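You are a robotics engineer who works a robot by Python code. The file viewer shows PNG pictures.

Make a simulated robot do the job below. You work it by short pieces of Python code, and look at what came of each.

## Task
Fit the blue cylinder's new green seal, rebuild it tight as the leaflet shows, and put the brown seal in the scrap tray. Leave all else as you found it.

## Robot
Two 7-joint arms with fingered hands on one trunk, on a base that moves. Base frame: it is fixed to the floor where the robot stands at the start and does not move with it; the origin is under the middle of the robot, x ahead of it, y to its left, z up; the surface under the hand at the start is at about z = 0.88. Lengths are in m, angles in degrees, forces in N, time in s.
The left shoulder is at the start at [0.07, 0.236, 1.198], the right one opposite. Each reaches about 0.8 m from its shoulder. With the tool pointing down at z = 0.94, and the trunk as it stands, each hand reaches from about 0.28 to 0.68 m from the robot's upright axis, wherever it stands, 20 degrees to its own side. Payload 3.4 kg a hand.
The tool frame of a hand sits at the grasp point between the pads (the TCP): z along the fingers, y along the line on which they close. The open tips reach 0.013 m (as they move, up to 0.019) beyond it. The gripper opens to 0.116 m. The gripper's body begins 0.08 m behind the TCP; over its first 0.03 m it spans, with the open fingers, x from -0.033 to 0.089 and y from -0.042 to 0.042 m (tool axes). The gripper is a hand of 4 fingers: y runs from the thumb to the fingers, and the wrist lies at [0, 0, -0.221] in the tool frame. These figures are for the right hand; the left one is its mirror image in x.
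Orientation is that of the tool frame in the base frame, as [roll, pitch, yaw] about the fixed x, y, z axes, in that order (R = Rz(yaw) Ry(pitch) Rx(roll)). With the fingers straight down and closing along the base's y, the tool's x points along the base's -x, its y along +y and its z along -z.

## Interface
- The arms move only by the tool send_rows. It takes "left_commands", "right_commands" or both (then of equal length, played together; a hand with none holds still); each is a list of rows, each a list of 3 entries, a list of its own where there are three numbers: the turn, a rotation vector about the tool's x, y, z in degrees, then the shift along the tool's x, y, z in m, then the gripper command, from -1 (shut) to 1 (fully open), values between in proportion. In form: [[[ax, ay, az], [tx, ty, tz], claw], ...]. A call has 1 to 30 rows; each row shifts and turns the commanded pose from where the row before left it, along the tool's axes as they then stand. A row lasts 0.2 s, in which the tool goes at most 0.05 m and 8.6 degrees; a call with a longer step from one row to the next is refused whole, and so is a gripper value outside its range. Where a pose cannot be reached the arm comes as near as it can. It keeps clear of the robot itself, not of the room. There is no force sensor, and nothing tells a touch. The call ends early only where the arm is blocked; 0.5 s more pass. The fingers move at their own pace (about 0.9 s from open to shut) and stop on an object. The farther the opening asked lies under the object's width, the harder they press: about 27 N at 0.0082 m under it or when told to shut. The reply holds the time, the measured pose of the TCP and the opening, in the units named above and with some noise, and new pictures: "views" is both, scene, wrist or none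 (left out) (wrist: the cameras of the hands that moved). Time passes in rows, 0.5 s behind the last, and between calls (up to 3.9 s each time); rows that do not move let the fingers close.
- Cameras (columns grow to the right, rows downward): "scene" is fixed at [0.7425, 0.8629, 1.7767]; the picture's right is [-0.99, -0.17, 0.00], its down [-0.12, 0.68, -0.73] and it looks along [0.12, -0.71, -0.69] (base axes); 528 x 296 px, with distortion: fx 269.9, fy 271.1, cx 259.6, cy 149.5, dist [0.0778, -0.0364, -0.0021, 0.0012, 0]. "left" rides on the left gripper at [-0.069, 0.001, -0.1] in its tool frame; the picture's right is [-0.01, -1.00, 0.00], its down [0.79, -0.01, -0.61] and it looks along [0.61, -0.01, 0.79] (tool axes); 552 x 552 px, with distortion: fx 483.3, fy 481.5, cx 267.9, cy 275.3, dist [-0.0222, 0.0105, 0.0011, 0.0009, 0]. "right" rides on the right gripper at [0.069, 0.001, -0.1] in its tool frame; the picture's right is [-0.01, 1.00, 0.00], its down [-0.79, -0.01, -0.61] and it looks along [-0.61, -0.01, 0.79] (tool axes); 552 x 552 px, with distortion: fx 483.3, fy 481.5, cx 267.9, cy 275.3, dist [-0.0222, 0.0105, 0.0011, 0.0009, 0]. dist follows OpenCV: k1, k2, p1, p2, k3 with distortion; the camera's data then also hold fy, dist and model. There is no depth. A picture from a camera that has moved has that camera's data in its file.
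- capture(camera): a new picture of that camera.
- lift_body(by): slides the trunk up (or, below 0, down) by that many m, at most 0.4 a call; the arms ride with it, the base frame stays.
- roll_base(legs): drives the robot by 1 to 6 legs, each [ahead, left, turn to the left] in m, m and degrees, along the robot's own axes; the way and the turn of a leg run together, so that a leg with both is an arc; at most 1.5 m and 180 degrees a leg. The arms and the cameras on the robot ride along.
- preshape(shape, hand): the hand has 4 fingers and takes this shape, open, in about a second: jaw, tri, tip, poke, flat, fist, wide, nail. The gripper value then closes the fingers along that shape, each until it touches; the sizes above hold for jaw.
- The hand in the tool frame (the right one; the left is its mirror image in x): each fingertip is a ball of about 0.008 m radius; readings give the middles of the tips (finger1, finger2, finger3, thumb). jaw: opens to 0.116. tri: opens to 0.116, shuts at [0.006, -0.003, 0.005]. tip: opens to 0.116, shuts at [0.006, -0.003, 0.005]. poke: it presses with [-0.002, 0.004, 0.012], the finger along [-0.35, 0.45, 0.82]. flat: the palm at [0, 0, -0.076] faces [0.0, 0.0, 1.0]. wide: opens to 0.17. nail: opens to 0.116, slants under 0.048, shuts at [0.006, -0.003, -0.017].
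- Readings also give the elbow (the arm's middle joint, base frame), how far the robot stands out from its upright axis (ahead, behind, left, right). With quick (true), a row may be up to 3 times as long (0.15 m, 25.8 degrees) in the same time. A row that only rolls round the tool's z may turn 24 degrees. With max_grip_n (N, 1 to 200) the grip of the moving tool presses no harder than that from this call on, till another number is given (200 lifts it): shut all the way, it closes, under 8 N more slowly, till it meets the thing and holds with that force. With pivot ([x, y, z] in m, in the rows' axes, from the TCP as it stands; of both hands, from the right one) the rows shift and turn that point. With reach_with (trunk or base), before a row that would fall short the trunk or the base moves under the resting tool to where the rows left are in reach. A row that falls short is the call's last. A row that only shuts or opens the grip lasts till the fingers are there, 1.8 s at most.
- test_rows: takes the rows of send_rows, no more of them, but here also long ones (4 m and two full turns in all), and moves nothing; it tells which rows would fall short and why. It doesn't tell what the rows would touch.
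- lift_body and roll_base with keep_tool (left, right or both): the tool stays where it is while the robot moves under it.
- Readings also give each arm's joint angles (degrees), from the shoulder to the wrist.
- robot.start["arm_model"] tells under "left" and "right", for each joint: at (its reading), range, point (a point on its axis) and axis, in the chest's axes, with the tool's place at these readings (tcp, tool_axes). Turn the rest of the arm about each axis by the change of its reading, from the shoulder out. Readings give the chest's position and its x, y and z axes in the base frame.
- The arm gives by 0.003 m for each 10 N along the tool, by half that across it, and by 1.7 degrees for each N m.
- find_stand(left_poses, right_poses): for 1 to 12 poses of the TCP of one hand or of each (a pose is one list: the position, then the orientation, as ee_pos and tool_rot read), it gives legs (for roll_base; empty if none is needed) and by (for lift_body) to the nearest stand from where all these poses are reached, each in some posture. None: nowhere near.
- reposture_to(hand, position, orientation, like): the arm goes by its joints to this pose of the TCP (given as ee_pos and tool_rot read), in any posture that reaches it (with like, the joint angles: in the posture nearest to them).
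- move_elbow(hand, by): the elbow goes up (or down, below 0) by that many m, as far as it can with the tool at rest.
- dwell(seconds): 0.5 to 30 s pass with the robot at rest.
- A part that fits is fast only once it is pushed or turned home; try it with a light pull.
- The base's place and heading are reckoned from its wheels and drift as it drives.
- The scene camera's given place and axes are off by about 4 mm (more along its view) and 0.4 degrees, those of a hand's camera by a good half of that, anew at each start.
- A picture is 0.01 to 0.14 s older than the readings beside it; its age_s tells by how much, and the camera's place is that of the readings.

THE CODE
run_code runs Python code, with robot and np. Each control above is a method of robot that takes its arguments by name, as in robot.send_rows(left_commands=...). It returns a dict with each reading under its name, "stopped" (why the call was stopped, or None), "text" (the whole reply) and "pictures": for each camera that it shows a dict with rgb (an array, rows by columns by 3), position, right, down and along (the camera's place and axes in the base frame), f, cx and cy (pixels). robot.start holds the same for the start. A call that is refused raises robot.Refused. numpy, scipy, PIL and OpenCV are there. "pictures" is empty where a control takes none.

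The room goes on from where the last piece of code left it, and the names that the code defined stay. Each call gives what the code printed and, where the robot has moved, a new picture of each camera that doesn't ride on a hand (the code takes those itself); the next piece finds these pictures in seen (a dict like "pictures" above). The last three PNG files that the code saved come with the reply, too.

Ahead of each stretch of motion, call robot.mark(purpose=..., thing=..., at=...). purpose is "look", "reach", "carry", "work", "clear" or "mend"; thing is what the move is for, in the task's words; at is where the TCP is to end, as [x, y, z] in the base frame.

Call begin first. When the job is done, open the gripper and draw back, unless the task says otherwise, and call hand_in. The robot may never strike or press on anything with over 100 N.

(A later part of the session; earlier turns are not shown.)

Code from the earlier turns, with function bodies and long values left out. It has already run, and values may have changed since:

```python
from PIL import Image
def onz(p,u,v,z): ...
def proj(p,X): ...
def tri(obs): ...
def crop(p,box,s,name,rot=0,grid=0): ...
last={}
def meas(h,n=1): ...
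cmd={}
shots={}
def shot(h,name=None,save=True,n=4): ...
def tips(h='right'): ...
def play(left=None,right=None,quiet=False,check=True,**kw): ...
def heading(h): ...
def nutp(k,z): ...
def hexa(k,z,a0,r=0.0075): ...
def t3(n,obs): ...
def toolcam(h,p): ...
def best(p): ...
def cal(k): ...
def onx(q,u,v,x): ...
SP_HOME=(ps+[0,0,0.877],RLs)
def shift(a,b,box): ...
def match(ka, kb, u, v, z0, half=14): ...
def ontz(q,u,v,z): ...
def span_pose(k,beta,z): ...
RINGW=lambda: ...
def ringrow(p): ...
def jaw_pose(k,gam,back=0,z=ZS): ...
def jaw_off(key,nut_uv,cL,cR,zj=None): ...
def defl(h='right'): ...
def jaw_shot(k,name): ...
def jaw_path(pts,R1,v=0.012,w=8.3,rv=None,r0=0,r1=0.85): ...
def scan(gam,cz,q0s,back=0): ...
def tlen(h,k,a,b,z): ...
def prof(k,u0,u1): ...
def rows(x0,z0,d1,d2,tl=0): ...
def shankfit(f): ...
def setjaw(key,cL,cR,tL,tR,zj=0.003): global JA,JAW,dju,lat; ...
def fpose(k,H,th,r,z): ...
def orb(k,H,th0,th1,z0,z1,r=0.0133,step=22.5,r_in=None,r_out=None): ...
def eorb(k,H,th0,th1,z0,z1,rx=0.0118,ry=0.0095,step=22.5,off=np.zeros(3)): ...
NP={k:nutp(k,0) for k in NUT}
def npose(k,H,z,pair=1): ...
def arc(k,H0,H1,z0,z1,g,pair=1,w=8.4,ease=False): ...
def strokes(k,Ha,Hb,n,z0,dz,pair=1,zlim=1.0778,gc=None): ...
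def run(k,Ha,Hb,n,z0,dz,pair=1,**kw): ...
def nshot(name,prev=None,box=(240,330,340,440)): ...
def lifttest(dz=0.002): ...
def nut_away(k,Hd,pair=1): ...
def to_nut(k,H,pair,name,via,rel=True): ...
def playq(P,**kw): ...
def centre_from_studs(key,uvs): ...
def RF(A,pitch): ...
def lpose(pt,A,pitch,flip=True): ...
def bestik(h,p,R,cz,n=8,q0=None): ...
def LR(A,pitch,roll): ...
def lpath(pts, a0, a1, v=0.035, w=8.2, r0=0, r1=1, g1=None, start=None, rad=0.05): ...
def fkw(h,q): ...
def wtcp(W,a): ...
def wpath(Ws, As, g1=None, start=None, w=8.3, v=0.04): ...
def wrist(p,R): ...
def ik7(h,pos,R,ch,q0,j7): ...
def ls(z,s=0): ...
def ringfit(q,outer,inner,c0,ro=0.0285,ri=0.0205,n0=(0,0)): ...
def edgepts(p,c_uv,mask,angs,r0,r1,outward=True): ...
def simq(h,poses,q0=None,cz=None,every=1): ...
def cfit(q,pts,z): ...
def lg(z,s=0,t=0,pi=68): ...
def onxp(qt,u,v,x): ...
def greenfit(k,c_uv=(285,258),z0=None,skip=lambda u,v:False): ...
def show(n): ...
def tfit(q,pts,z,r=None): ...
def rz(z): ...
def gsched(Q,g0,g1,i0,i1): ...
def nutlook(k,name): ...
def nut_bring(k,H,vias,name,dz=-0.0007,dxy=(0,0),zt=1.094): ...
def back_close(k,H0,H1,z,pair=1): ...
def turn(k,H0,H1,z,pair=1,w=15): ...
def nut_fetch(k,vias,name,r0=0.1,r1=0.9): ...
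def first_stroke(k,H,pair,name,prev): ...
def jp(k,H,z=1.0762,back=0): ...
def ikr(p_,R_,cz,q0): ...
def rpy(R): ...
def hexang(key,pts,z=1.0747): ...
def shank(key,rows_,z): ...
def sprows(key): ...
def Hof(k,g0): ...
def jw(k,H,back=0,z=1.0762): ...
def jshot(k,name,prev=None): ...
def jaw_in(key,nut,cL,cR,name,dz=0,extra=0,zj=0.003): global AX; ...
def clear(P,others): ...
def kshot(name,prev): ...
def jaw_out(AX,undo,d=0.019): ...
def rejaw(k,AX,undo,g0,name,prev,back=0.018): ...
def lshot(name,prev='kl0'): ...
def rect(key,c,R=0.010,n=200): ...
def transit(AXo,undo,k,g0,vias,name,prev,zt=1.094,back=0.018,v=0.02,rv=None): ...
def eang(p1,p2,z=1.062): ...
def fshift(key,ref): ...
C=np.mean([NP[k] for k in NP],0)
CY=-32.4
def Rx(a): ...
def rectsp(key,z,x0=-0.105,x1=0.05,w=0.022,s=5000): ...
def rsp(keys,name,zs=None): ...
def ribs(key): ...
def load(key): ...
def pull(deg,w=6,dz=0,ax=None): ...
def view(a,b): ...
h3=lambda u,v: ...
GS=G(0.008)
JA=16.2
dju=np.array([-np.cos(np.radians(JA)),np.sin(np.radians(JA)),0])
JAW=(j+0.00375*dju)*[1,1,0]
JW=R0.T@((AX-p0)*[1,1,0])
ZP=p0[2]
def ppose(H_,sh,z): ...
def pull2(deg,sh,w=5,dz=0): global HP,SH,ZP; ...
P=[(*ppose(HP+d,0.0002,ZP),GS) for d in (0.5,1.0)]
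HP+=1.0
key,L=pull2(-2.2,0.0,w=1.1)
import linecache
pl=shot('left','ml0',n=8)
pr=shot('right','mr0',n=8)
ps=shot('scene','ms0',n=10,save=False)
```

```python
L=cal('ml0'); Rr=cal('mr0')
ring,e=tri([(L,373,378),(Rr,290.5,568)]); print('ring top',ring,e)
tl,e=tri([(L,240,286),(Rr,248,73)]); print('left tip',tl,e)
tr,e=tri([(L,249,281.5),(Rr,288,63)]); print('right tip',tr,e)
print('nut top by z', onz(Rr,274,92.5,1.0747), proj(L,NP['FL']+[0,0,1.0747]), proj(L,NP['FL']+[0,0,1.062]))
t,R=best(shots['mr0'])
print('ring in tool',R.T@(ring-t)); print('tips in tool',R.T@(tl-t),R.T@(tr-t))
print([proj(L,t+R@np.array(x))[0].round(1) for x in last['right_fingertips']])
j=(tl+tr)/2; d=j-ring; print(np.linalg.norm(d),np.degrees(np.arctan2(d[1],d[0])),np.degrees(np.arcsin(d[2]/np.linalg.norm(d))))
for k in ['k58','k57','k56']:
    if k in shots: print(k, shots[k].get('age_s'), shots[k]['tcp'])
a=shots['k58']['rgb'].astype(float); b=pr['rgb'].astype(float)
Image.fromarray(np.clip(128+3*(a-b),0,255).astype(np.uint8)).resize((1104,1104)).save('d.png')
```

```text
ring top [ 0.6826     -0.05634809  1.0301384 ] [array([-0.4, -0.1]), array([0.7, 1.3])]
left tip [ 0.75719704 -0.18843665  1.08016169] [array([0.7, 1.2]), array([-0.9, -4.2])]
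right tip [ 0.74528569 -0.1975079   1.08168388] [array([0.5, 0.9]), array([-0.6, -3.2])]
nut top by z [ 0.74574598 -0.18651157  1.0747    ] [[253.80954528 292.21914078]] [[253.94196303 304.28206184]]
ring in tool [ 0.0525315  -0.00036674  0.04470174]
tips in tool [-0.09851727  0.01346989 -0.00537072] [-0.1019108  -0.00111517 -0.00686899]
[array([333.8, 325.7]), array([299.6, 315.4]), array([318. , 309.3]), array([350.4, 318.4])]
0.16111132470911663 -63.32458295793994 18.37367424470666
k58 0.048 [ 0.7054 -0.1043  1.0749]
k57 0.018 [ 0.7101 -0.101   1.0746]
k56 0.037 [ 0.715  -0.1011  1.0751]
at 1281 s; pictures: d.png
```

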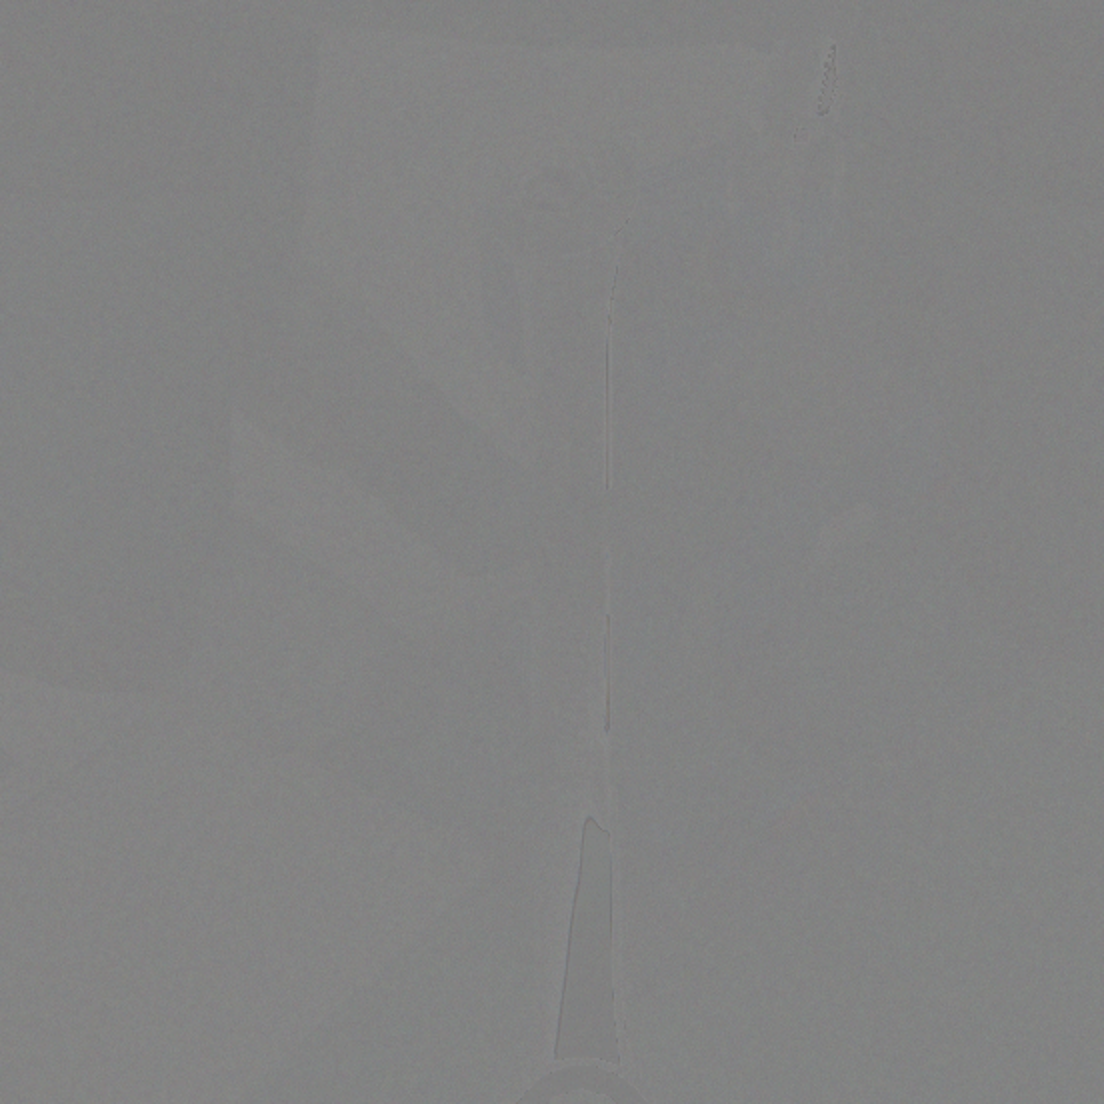

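```python
print(list(shots.keys()))
import os
print(sorted(os.listdir('.'),key=os.path.getmtime)[-5:])
for k,p in shots.items():
    if p.get('hand')=='left':
        tp=np.array(p['tips'])
        if tp[:,2].mean()<-0.005: print(k,p['tcp'],tp.round(4).tolist())
```

```text
['r1', 'l1', 'l2', 'r2', 'r3', 'r4', 'r5', 'r6', 'r7', 'r8', 'r9', 'r10', 'r11', 'r12', 'r13', 'r14', 'r15', 'r16', 'r17', 'r18', 'r19', 'r20', 'r21', 'l3', 'l4', 'r22', 'l5', 'r23', 'l6', 'r24', 'l7', 'l8', 'r25', 'l9', 'r26', 'l10', 'l11', 'r27', 'l12', 'l13', 'r28', 'l14', 'l15', 'r29', 'l16', 'l17', 'r30', 'r31', 'l18', 'r32', 'r33', 'l19', 'r34', 'l20', 'r35', 'r36', 'r37', 'r38', 'r39', 'eye_placed', 'r40', 'l21', 'r41', 'l22', 'l23', 'l24', 'r42', 'r43', 'l25', 'r44', 'l26', 'r45', 'r46', 'l27', 'r47', 'l28', 'l29', 'l30', 'l31', 'l32', 'l33', 'l34', 'l35', 'l36', 'l37', 'r48', 'r49', 'r50', 'r51', 'r52', 'l38', 'r53', 'r54', 'r55', 'r56', 'r57', 'r58', 'r59', 'l39', 'r60', 'l40', 'r61', 'l41', 'r62', 'l42', 'l43', 'r63', 'r64', 'l44', 'r65', 'l45', 'r66', 'r67', 'r68', 'r69', 'r70', 'r71', 'r72', 'r73', 'r74', 'r75', 'r76', 'r77', 'r78', 'r79', 'r80', 'r81', 'r82', 'r83', 'r84', 'r85', 'r86', 'S2', 'r87', 'l46', 'S3', 'r88', 'l47', 'r89', 'r90', 'r91', 'r92', 'r93', 'r94', 'r95', 'r96', 'r97', 'r97b', 'l48', 'S4', 'r98', 'r99', 'r100', 'r101', 'r102', 'r103', 'r104', 'r105', 'r106', 'ribs_placed', 'r107', 'r108', 'r109', 'r110', 'r111', 'l49', 'r112', 'l50', 'r113', 'l51', 'r114', 'r115', 'r116', 'r117', 'r118', 'r119', 'r120', 'r121', 'r122', 'nut_NL', 'r123', 'r124', 'r125', 'r126', 'r127', 'r128', 'r129', 'nut_FL', 'r130', 'r131', 'r132', 'r133', 'r134', 'nut_FR', 'r135', 'r136', 'r137', 'r138', 'r139', 'nut_NR', 'r140', 'head_held', 'r141', 'l52', 'head_set', 'r142', 'l53', 'r143', 'l54',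 'gland_held', 'r144', 'r145', 'l55', 'gland_set', 'gland_set2', 'r146', 'rod_held', 'r147', 'r148', 'l56', 'rod_set', 'r149', 'barrel_held', 'r150', 'l57', 'barrel_set', 'l58', 'l59', 'l60', 'l61', 'l62', 'l63', 'l64', 'S5', 'l65', 'seal_now', 'scene_now', 'seal2', 'seal3', 'seal4', 'seal5', 'park1', 'park2', 'park3', 'sc', 'park4', 'green1', 'green2', 'green3', 'green4', 'green5', 'green6', 'green7', 'green8', 'green9', 'green10', 'barrel_held2', 'bar1', 'bar1l', 'bar2', 'bar2l', 'bar3', 'bar3l', 'rod1', 'rod2', 'rod2l', 'rod3', 'rod3l', 'rod4', 'rod5', 'gl1', 'gl2', 'gl2l', 'gl3', 'gl3l', 'hd1', 'hd1l', 'hd2', 'hd2l', 'hd3', 'hd3l', 'hd4', 'hd4l', 'n1', 'n2', 'n2l', 'n3', 'n3l', 'n4', 'n4l', 'n5', 'n6', 'n6l', 'n7', 'n8', 'n9', 'n9l', 'n10', 'n10l', 'm1', 'm2', 'm2l', 'm3', 'm4', 'm5', 'm6', 'm7', 'm8', 'm9', 'm10', 'o1', 'o2', 'o2l', 'o3', 'o4', 'o5', 'o6', 'o7', 'o8', 'o9', 'q1', 'q2', 'q2l', 'q3', 'q4', 'q5', 'q6', 'q7', 'q8', 'q9', 'q10', 'q11', 'q12', 'top1', 'top1l', 'sp1', 'sp2', 'sp3', 'sp4', 'sp5', 'sp6', 'sp7', 'j1', 'j2', 'j3', 'j3l', 'k0', 'kl0', 'ks0', 'k1', 'k2', 'k3', 'k4', 'k5', 'k6', 'kl1', 'k7', 'kl2', 'k8', 'kl3', 'k9', 'kl4', 'k10', 'kl5', 'k11', 'k12', 'k13', 'kl6', 'k14', 'kl7', 'k15', 'kl8', 'k16', 'kl9', 'k17', 'kl10', 'k18', 'k19', 'k20', 'kl11', 'k21', 'kl12', 'k22', 'kl13', 'ks1', 'k23', 'k24', 'k25', 'k26', 'k27', 'k28', 'k29', 'k30', 'k31', 'k32', 'kl14', 'k33', 'k34', 'k35', 'k36', 'k37', 'k38', 'k39', 'kl15', 'k40', 'k41', 'kl16', 'k42', 'kl17', 'ks2', 'k43', 'kl18', 'k44', 'kl19', 'ks3', 'k45', 'k46', 'k47', 'k48', 'k49', 'k50', 'k51', 'k52', 'k53', 'kl20', 'k54', 'k55', 'k56', 'kl21', 'k57', 'k58', 'ml0', 'mr0', 'ms0']
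['d.png', '.new', '.shown', '.mark', '.link']
l29 [0.8595 0.4326 0.9718] [[-0.0188, 0.0232, -0.0183], [0.0187, 0.0226, -0.0169], [0.0194, -0.0233, -0.0172], [-0.0194, -0.0226, -0.0163]]
l30 [0.8921 0.4288 0.8967] [[-0.0189, 0.0189, -0.0174], [0.0183, 0.0189, -0.0169], [0.0181, -0.0188, -0.017], [-0.0189, -0.0186, -0.0173]]
l31 [0.8918 0.4284 0.8782] [[-0.0189, 0.0189, -0.0174], [0.0183, 0.0189, -0.0169], [0.0195, -0.0194, -0.0177], [-0.0192, -0.0192, -0.0176]]
l32 [0.8923 0.4285 0.8782] [[-0.0186, 0.012, -0.0175], [0.018, 0.0119, -0.0166], [0.019, -0.0119, -0.0169], [-0.0192, -0.0142, -0.0171]]
l33 [0.8932 0.4294 0.9101] [[-0.0187, 0.0092, -0.019], [0.0189, 0.01, -0.0184], [0.0189, -0.0109, -0.0187], [-0.0194, -0.0098, -0.0174]]
l34 [0.6689 0.1621 0.9154] [[-0.0185, 0.0102, -0.0178], [0.0193, 0.0068, -0.0196], [0.019, -0.0069, -0.02], [-0.0194, -0.0098, -0.0174]]
l35 [0.6705 0.1689 0.8928] [[-0.0185, 0.0102, -0.0178], [0.0193, 0.0068, -0.0196], [0.019, -0.0069, -0.02], [-0.0199, -0.0098, -0.0193]]
l36 [0.6704 0.1694 0.889 ] [[-0.019, 0.007, -0.019], [0.0189, 0.006, -0.0199], [0.019, -0.0069, -0.02], [-0.0188, -0.0066, -0.0198]]
l37 [0.6699 0.1691 0.9309] [[-0.0186, 0.0191, -0.0172], [0.0185, 0.0196, -0.0181], [0.0188, -0.0192, -0.0166], [-0.0186, -0.0188, -0.0157]]
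l38 [0.7737 0.383  0.9995] [[-0.0184, 0.0378, -0.0061], [0.0194, 0.0378, -0.0072], [0.0187, -0.0376, -0.0076], [-0.0192, -0.0386, -0.0055]]
at 1281 s; pictures: none, as the robot has not moved
```

```python
ims=[shots[k]['rgb'] for k in ['l30','l32','l33','l34']]
Image.fromarray(np.vstack([np.hstack(ims[:2]),np.hstack(ims[2:])])).save('a.png')
ks=sorted([k for k in linecache.cache if k.startswith('code')],key=lambda s:int(s[4:]) if s[4:].isdigit() else 0)
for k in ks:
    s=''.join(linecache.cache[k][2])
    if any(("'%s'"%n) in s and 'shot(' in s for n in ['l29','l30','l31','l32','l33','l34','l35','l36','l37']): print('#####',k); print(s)
print(SP_HOME)
```

```text
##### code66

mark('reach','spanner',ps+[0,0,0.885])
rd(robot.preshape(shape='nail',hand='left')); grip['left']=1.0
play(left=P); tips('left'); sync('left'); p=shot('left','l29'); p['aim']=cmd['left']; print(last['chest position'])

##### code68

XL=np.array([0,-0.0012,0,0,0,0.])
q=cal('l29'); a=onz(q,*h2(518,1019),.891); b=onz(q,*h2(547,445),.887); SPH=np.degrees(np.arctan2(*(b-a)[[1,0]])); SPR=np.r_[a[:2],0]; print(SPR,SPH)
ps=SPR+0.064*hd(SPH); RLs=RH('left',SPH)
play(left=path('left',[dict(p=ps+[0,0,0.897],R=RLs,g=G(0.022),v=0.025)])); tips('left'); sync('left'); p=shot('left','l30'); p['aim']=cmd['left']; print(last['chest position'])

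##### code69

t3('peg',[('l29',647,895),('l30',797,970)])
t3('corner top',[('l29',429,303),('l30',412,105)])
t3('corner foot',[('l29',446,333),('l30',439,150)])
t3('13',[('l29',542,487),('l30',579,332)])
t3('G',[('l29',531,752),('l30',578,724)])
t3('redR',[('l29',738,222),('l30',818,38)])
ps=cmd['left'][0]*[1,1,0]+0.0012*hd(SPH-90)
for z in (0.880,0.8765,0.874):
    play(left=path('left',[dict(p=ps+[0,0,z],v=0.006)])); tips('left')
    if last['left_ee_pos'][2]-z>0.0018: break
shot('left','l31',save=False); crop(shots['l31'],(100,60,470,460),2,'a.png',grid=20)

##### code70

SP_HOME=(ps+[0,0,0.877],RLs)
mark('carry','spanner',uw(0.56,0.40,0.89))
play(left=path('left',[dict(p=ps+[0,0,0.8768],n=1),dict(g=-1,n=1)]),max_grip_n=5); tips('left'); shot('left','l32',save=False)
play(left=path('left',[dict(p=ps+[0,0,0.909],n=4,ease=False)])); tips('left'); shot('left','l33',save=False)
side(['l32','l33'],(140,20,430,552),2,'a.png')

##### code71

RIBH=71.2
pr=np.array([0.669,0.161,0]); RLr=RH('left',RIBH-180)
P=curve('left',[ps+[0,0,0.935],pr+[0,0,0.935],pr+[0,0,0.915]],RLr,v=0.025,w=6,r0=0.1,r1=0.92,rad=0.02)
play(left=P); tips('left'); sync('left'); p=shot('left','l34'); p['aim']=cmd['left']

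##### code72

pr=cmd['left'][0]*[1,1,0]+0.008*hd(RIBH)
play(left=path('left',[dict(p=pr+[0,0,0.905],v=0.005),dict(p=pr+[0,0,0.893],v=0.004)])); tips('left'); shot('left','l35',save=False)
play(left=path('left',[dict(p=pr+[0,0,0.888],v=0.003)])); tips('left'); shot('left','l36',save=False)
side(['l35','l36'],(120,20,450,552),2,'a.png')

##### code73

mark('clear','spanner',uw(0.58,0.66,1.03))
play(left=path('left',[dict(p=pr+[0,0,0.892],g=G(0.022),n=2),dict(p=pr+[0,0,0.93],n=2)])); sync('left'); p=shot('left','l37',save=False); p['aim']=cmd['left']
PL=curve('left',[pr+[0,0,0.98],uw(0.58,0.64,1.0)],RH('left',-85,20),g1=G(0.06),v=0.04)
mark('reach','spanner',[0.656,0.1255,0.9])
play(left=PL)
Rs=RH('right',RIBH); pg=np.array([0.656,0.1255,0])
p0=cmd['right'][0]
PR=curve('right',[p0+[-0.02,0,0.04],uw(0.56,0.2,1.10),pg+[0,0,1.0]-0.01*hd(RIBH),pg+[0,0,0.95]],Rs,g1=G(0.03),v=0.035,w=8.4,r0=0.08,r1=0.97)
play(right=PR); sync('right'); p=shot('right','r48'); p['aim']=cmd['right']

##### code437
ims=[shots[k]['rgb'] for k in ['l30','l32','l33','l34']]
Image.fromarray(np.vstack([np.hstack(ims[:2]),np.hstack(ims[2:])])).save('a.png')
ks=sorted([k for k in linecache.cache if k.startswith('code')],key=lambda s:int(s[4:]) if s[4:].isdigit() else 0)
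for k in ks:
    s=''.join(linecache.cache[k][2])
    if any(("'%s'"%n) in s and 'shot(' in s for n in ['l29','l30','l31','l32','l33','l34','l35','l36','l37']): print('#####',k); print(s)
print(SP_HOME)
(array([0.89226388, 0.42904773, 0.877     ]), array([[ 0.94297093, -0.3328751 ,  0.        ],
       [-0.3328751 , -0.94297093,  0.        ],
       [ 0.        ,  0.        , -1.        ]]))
at 1281 s; pictures: a.png
```

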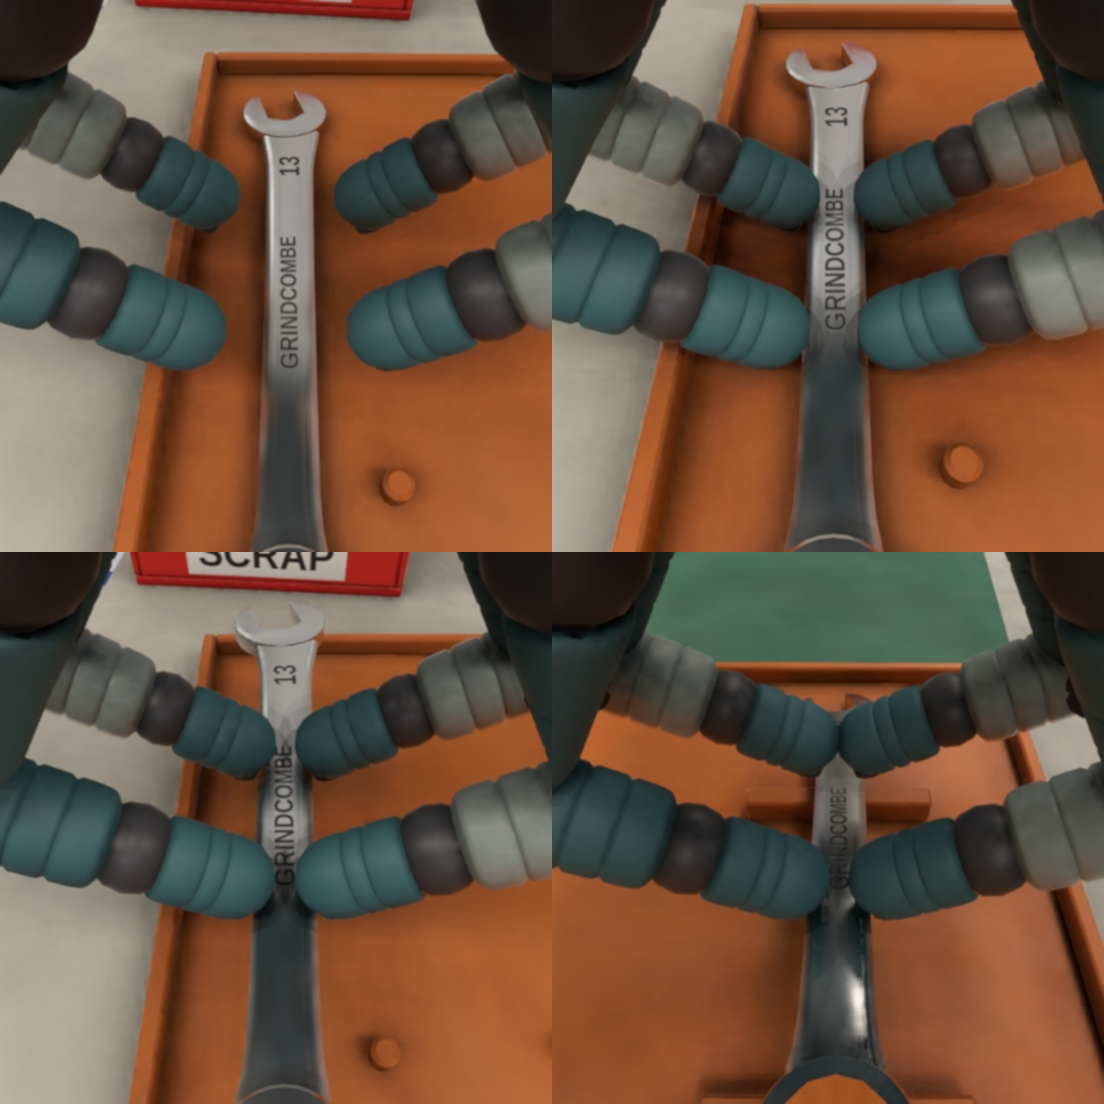

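```python
from PIL import ImageDraw
def sheet(names,fn,nc=5,sz=276):
    nr=int(np.ceil(len(names)/nc)); W=Image.new('RGB',(nc*sz,nr*sz))
    for i,k in enumerate(names):
        im=Image.fromarray(shots[k]['rgb']).resize((sz,sz),Image.LANCZOS); d=ImageDraw.Draw(im); d.rectangle([0,0,150,12],fill='black'); d.text((2,1),k+' z%.3f'%shots[k]['tcp'][2],fill='yellow'); W.paste(im,((i%nc)*sz,(i//nc)*sz))
    W.save(fn)
al=list(shots.keys()); i0=al.index('sp1')
names=[k for k in al[i0:] if 'tcp' in shots[k]]
sheet(names[:25],'a.png'); sheet(names[25:50],'b.png'); sheet(names[50:75],'c.png')
```

```text
at 1281 s; pictures: a.png, b.png, c.png
```

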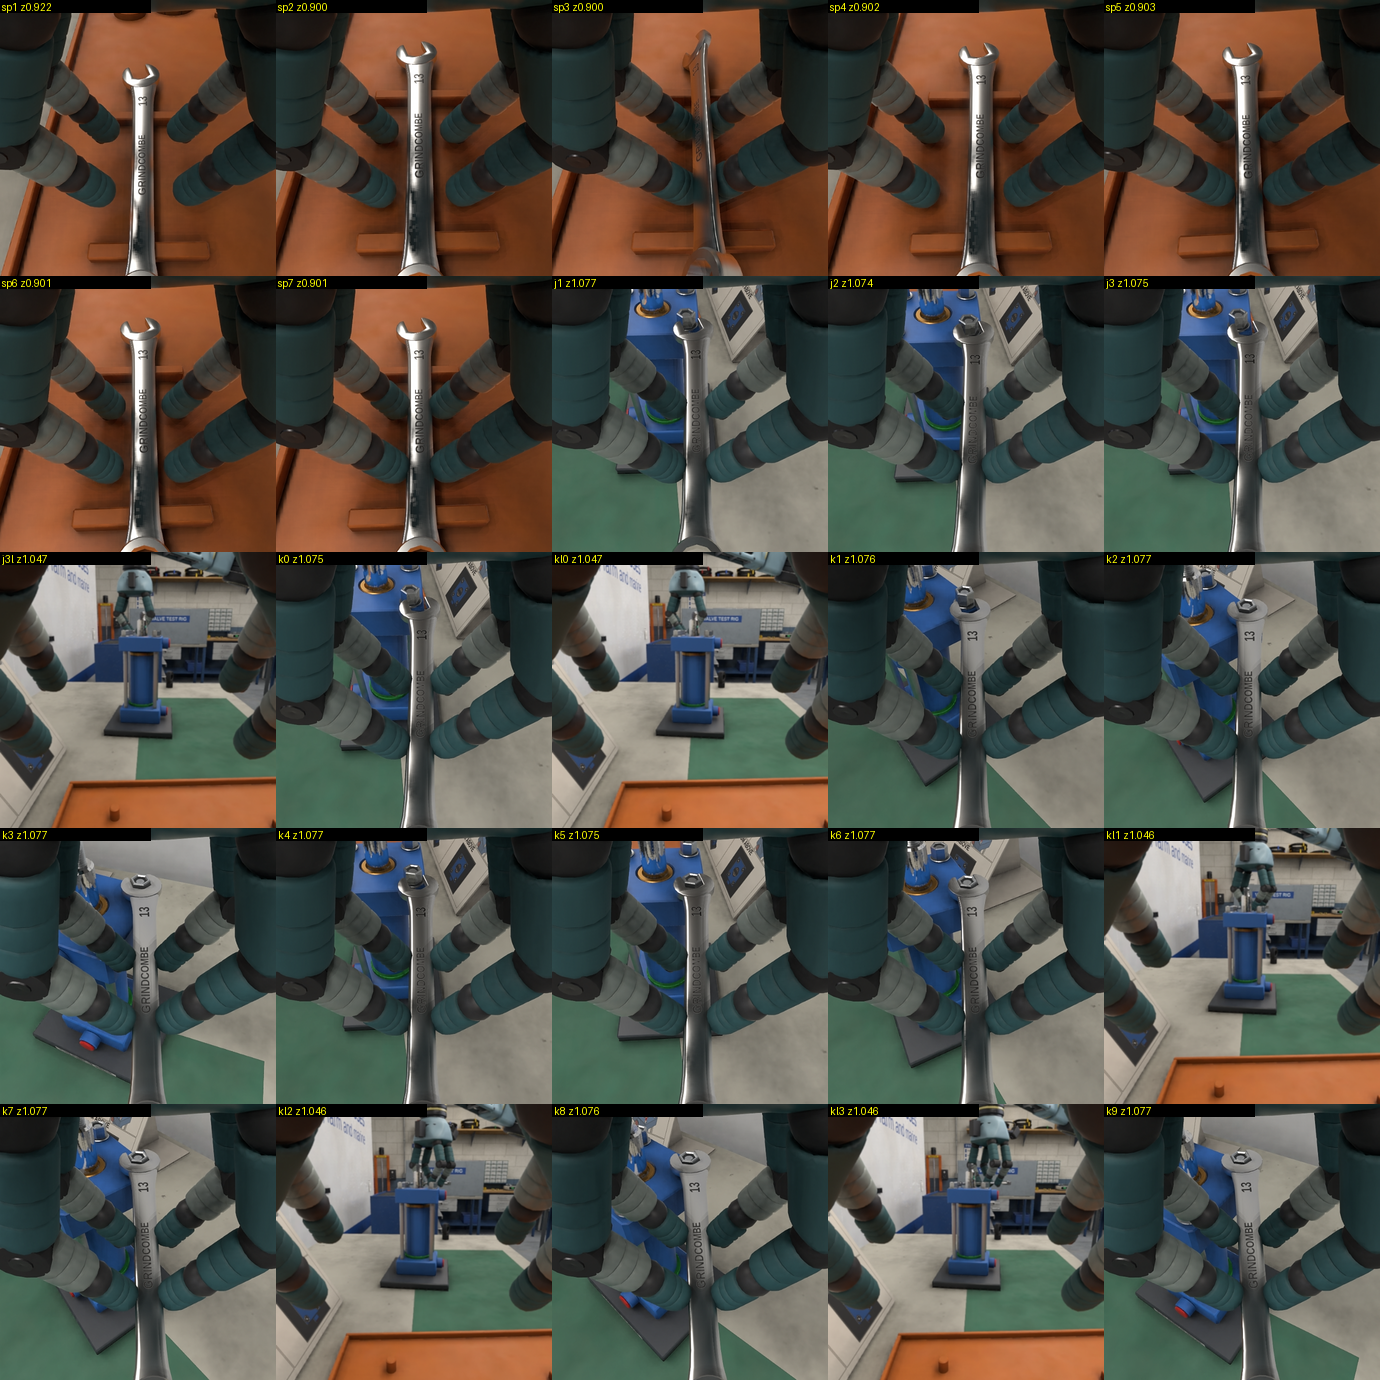

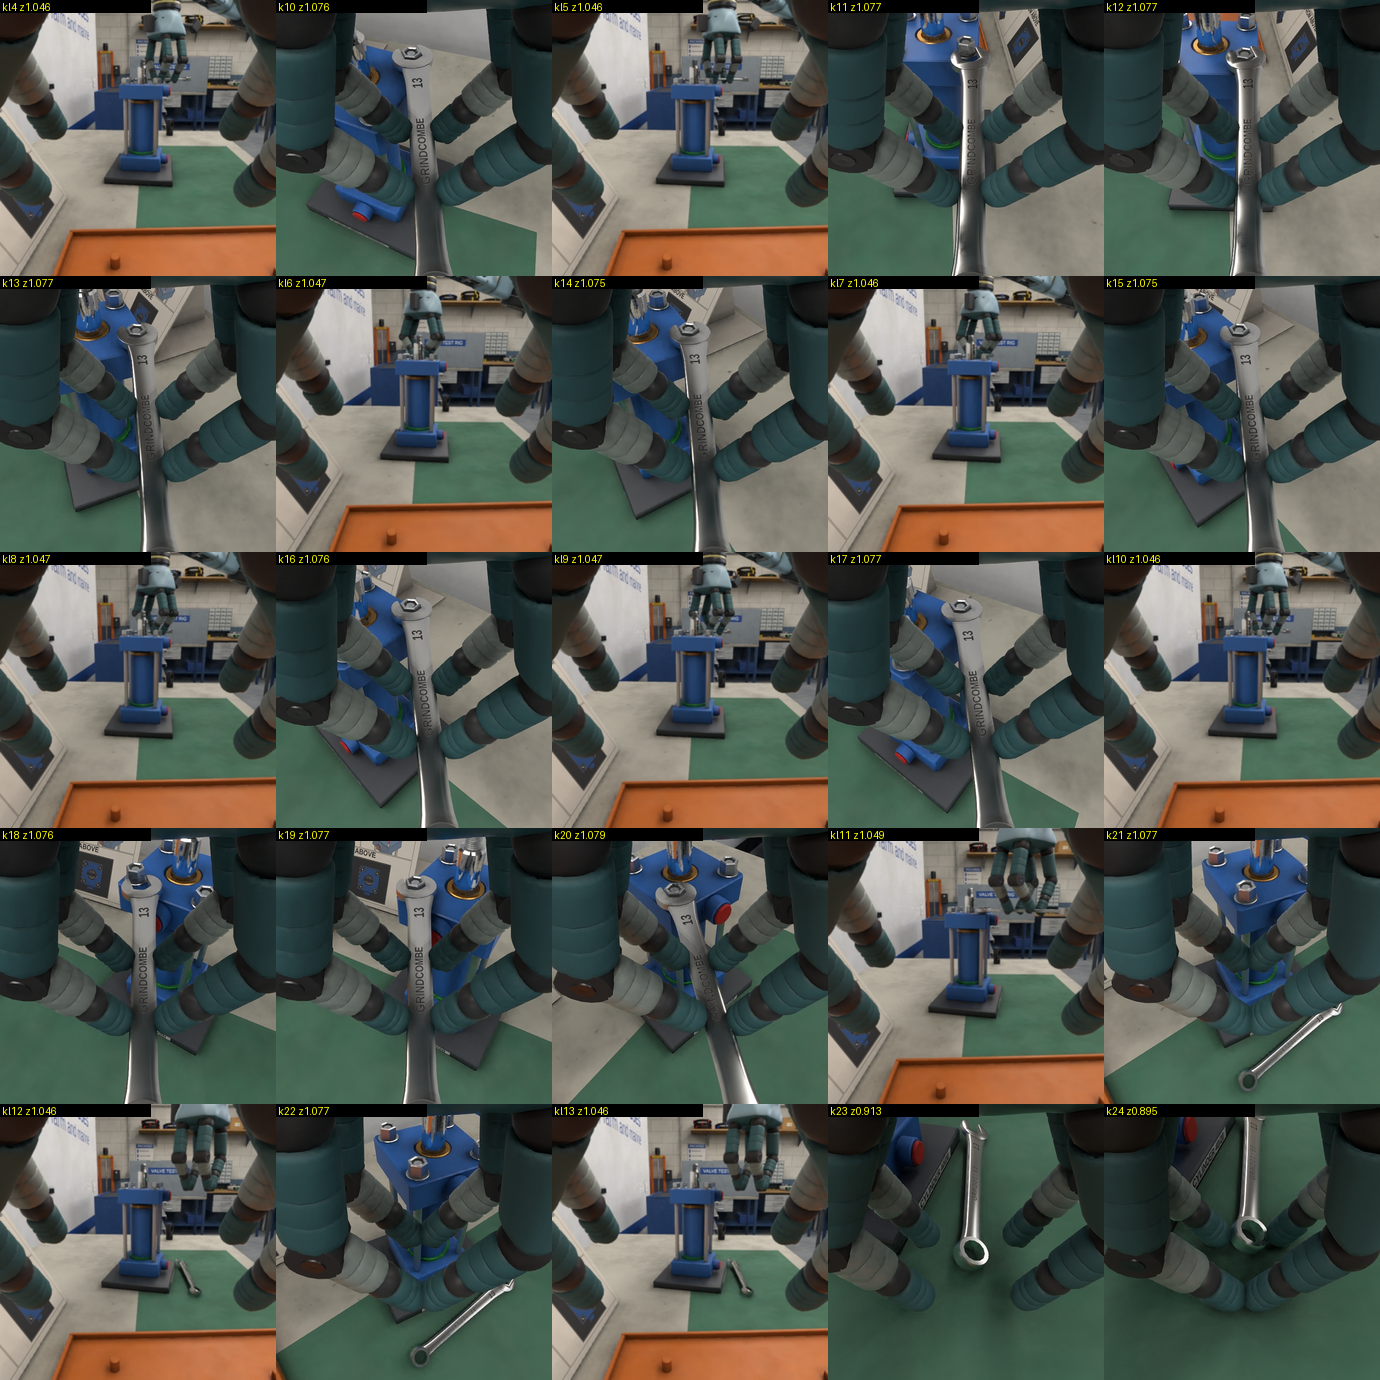

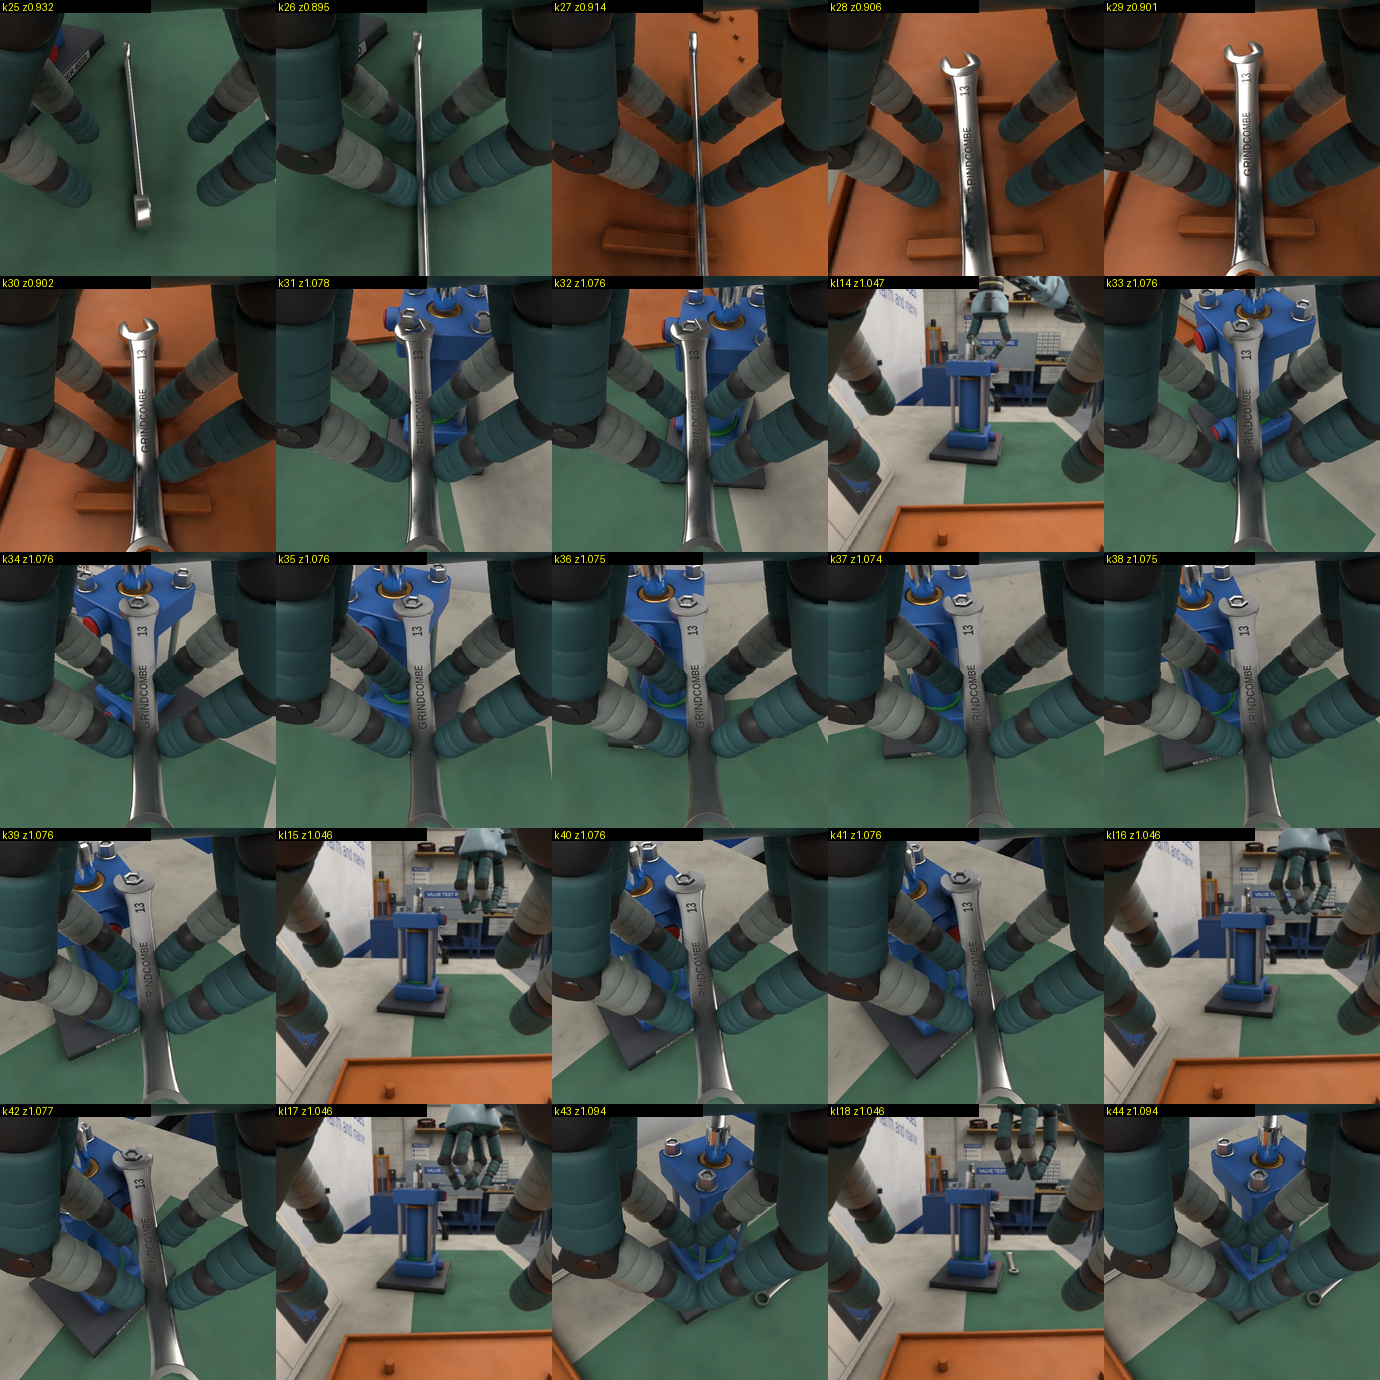

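```python
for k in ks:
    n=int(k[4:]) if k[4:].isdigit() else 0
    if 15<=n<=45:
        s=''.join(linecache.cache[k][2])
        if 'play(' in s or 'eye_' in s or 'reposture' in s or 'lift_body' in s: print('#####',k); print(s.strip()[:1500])
sheet(['r12','r15','r17','r19','r21','l3','l4','l5','l7','l9','l13','l17','r31','r35','l20','r36','r39','eye_placed','l21','l22'],'a.png')
```

```text
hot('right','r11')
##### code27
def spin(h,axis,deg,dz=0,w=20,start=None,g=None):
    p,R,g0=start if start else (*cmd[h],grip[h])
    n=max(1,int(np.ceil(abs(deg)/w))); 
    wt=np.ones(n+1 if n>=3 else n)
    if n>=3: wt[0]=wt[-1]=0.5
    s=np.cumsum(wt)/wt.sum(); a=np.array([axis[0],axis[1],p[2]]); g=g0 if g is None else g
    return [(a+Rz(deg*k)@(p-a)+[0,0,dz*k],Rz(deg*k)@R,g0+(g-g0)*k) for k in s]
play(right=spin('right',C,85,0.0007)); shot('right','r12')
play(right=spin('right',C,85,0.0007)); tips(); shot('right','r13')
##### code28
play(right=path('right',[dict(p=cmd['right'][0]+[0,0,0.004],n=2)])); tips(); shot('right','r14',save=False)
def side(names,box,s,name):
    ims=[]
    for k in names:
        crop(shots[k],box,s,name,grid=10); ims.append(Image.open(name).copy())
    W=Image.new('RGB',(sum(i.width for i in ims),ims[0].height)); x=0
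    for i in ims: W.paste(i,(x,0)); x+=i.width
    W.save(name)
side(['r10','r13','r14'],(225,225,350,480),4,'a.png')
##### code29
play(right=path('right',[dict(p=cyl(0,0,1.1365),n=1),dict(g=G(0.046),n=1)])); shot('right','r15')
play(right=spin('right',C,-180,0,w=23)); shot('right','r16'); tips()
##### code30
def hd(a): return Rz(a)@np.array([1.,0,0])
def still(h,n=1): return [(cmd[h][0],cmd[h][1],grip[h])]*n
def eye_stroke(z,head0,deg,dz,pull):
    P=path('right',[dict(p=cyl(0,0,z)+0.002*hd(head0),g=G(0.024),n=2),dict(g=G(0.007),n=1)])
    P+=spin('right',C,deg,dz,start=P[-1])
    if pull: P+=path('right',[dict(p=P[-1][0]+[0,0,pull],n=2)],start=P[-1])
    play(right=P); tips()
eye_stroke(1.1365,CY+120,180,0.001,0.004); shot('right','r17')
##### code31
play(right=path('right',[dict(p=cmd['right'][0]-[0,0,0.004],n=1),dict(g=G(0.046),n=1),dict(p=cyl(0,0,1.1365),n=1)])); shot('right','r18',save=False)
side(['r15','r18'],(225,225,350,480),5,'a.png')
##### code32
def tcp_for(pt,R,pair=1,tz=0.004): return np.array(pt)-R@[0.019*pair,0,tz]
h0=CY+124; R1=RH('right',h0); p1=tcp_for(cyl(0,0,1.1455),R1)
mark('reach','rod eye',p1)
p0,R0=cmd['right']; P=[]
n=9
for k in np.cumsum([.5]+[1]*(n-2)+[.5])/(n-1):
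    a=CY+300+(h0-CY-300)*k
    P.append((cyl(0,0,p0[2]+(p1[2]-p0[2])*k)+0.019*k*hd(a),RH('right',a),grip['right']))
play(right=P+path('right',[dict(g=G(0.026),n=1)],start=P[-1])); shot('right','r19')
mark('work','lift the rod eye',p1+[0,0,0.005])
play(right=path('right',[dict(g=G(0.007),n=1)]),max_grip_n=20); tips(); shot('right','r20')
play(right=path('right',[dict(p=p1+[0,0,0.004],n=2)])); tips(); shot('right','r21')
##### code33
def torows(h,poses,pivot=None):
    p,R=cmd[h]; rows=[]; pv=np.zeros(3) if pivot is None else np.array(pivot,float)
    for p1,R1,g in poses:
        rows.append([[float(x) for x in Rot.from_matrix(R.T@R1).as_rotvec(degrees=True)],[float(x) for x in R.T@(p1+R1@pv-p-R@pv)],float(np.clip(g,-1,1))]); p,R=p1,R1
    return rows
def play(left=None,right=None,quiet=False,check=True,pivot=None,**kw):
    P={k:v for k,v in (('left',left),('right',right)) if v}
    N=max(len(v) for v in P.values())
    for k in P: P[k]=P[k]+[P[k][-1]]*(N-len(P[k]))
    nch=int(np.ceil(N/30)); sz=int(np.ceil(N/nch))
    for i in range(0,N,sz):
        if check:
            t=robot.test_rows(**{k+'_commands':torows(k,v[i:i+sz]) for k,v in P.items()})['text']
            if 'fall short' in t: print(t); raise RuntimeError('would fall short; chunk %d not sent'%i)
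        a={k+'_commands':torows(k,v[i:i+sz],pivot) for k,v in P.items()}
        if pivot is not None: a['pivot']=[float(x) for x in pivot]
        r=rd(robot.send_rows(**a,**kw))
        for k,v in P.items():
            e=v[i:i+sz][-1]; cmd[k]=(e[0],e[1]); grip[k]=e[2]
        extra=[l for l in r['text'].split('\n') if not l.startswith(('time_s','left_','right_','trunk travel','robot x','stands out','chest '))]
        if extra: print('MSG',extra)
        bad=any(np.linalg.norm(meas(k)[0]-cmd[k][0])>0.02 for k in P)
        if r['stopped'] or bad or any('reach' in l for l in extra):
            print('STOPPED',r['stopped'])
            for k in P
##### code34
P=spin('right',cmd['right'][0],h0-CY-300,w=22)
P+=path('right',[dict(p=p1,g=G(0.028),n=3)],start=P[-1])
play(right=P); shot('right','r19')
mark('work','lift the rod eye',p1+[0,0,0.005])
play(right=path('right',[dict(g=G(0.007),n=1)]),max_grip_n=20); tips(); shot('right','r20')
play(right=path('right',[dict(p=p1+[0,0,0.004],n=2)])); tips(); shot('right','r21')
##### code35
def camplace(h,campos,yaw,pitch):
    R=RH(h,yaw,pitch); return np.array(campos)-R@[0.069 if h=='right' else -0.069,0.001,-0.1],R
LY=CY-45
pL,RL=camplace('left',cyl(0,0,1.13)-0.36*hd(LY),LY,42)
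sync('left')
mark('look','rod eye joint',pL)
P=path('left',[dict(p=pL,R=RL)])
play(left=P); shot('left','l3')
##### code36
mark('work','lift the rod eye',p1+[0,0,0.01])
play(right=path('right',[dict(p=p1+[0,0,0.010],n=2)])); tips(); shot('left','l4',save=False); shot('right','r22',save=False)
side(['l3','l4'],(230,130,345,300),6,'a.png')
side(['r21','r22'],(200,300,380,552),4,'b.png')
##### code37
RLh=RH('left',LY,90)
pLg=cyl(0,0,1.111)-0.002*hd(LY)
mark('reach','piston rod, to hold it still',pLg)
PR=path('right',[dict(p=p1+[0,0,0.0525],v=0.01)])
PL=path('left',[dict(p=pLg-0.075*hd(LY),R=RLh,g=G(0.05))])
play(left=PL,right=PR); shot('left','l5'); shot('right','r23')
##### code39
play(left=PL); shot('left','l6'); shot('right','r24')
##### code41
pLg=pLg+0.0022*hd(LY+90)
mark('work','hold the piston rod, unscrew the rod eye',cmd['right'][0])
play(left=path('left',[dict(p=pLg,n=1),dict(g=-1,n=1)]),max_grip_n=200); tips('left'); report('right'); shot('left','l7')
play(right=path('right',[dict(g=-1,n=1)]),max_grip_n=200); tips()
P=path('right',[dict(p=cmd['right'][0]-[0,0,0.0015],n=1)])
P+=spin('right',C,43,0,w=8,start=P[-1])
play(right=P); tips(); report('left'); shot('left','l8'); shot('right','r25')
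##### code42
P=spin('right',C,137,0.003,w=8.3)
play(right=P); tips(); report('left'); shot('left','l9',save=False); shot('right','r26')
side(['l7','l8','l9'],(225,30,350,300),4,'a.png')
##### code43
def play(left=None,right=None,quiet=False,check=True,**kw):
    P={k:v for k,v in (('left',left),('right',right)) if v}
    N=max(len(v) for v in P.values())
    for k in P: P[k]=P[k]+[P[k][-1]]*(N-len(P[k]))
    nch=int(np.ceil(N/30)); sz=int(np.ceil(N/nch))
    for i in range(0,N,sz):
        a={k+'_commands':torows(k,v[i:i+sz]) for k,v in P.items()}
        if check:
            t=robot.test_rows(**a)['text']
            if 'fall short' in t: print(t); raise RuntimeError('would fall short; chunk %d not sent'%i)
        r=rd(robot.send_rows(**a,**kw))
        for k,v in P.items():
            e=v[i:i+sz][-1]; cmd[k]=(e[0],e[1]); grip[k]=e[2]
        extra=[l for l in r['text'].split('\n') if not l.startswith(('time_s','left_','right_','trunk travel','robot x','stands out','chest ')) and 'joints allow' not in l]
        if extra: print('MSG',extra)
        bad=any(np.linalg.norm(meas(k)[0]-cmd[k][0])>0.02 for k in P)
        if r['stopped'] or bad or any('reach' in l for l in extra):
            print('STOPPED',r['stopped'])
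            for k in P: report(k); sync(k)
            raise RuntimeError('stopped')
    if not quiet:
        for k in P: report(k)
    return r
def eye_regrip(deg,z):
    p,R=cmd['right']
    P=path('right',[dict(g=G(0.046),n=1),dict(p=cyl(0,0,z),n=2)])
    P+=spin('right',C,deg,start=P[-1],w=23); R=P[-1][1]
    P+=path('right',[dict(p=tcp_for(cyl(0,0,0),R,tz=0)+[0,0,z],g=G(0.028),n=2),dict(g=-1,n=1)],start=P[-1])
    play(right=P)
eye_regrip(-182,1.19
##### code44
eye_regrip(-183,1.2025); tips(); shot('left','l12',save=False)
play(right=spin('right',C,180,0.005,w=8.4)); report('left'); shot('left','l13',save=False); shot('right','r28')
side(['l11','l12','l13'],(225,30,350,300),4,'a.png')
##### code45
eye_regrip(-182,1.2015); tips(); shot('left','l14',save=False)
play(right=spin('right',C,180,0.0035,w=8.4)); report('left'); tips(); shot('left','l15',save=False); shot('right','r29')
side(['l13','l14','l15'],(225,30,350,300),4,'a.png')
at 1281 s; pictures: a.png
```

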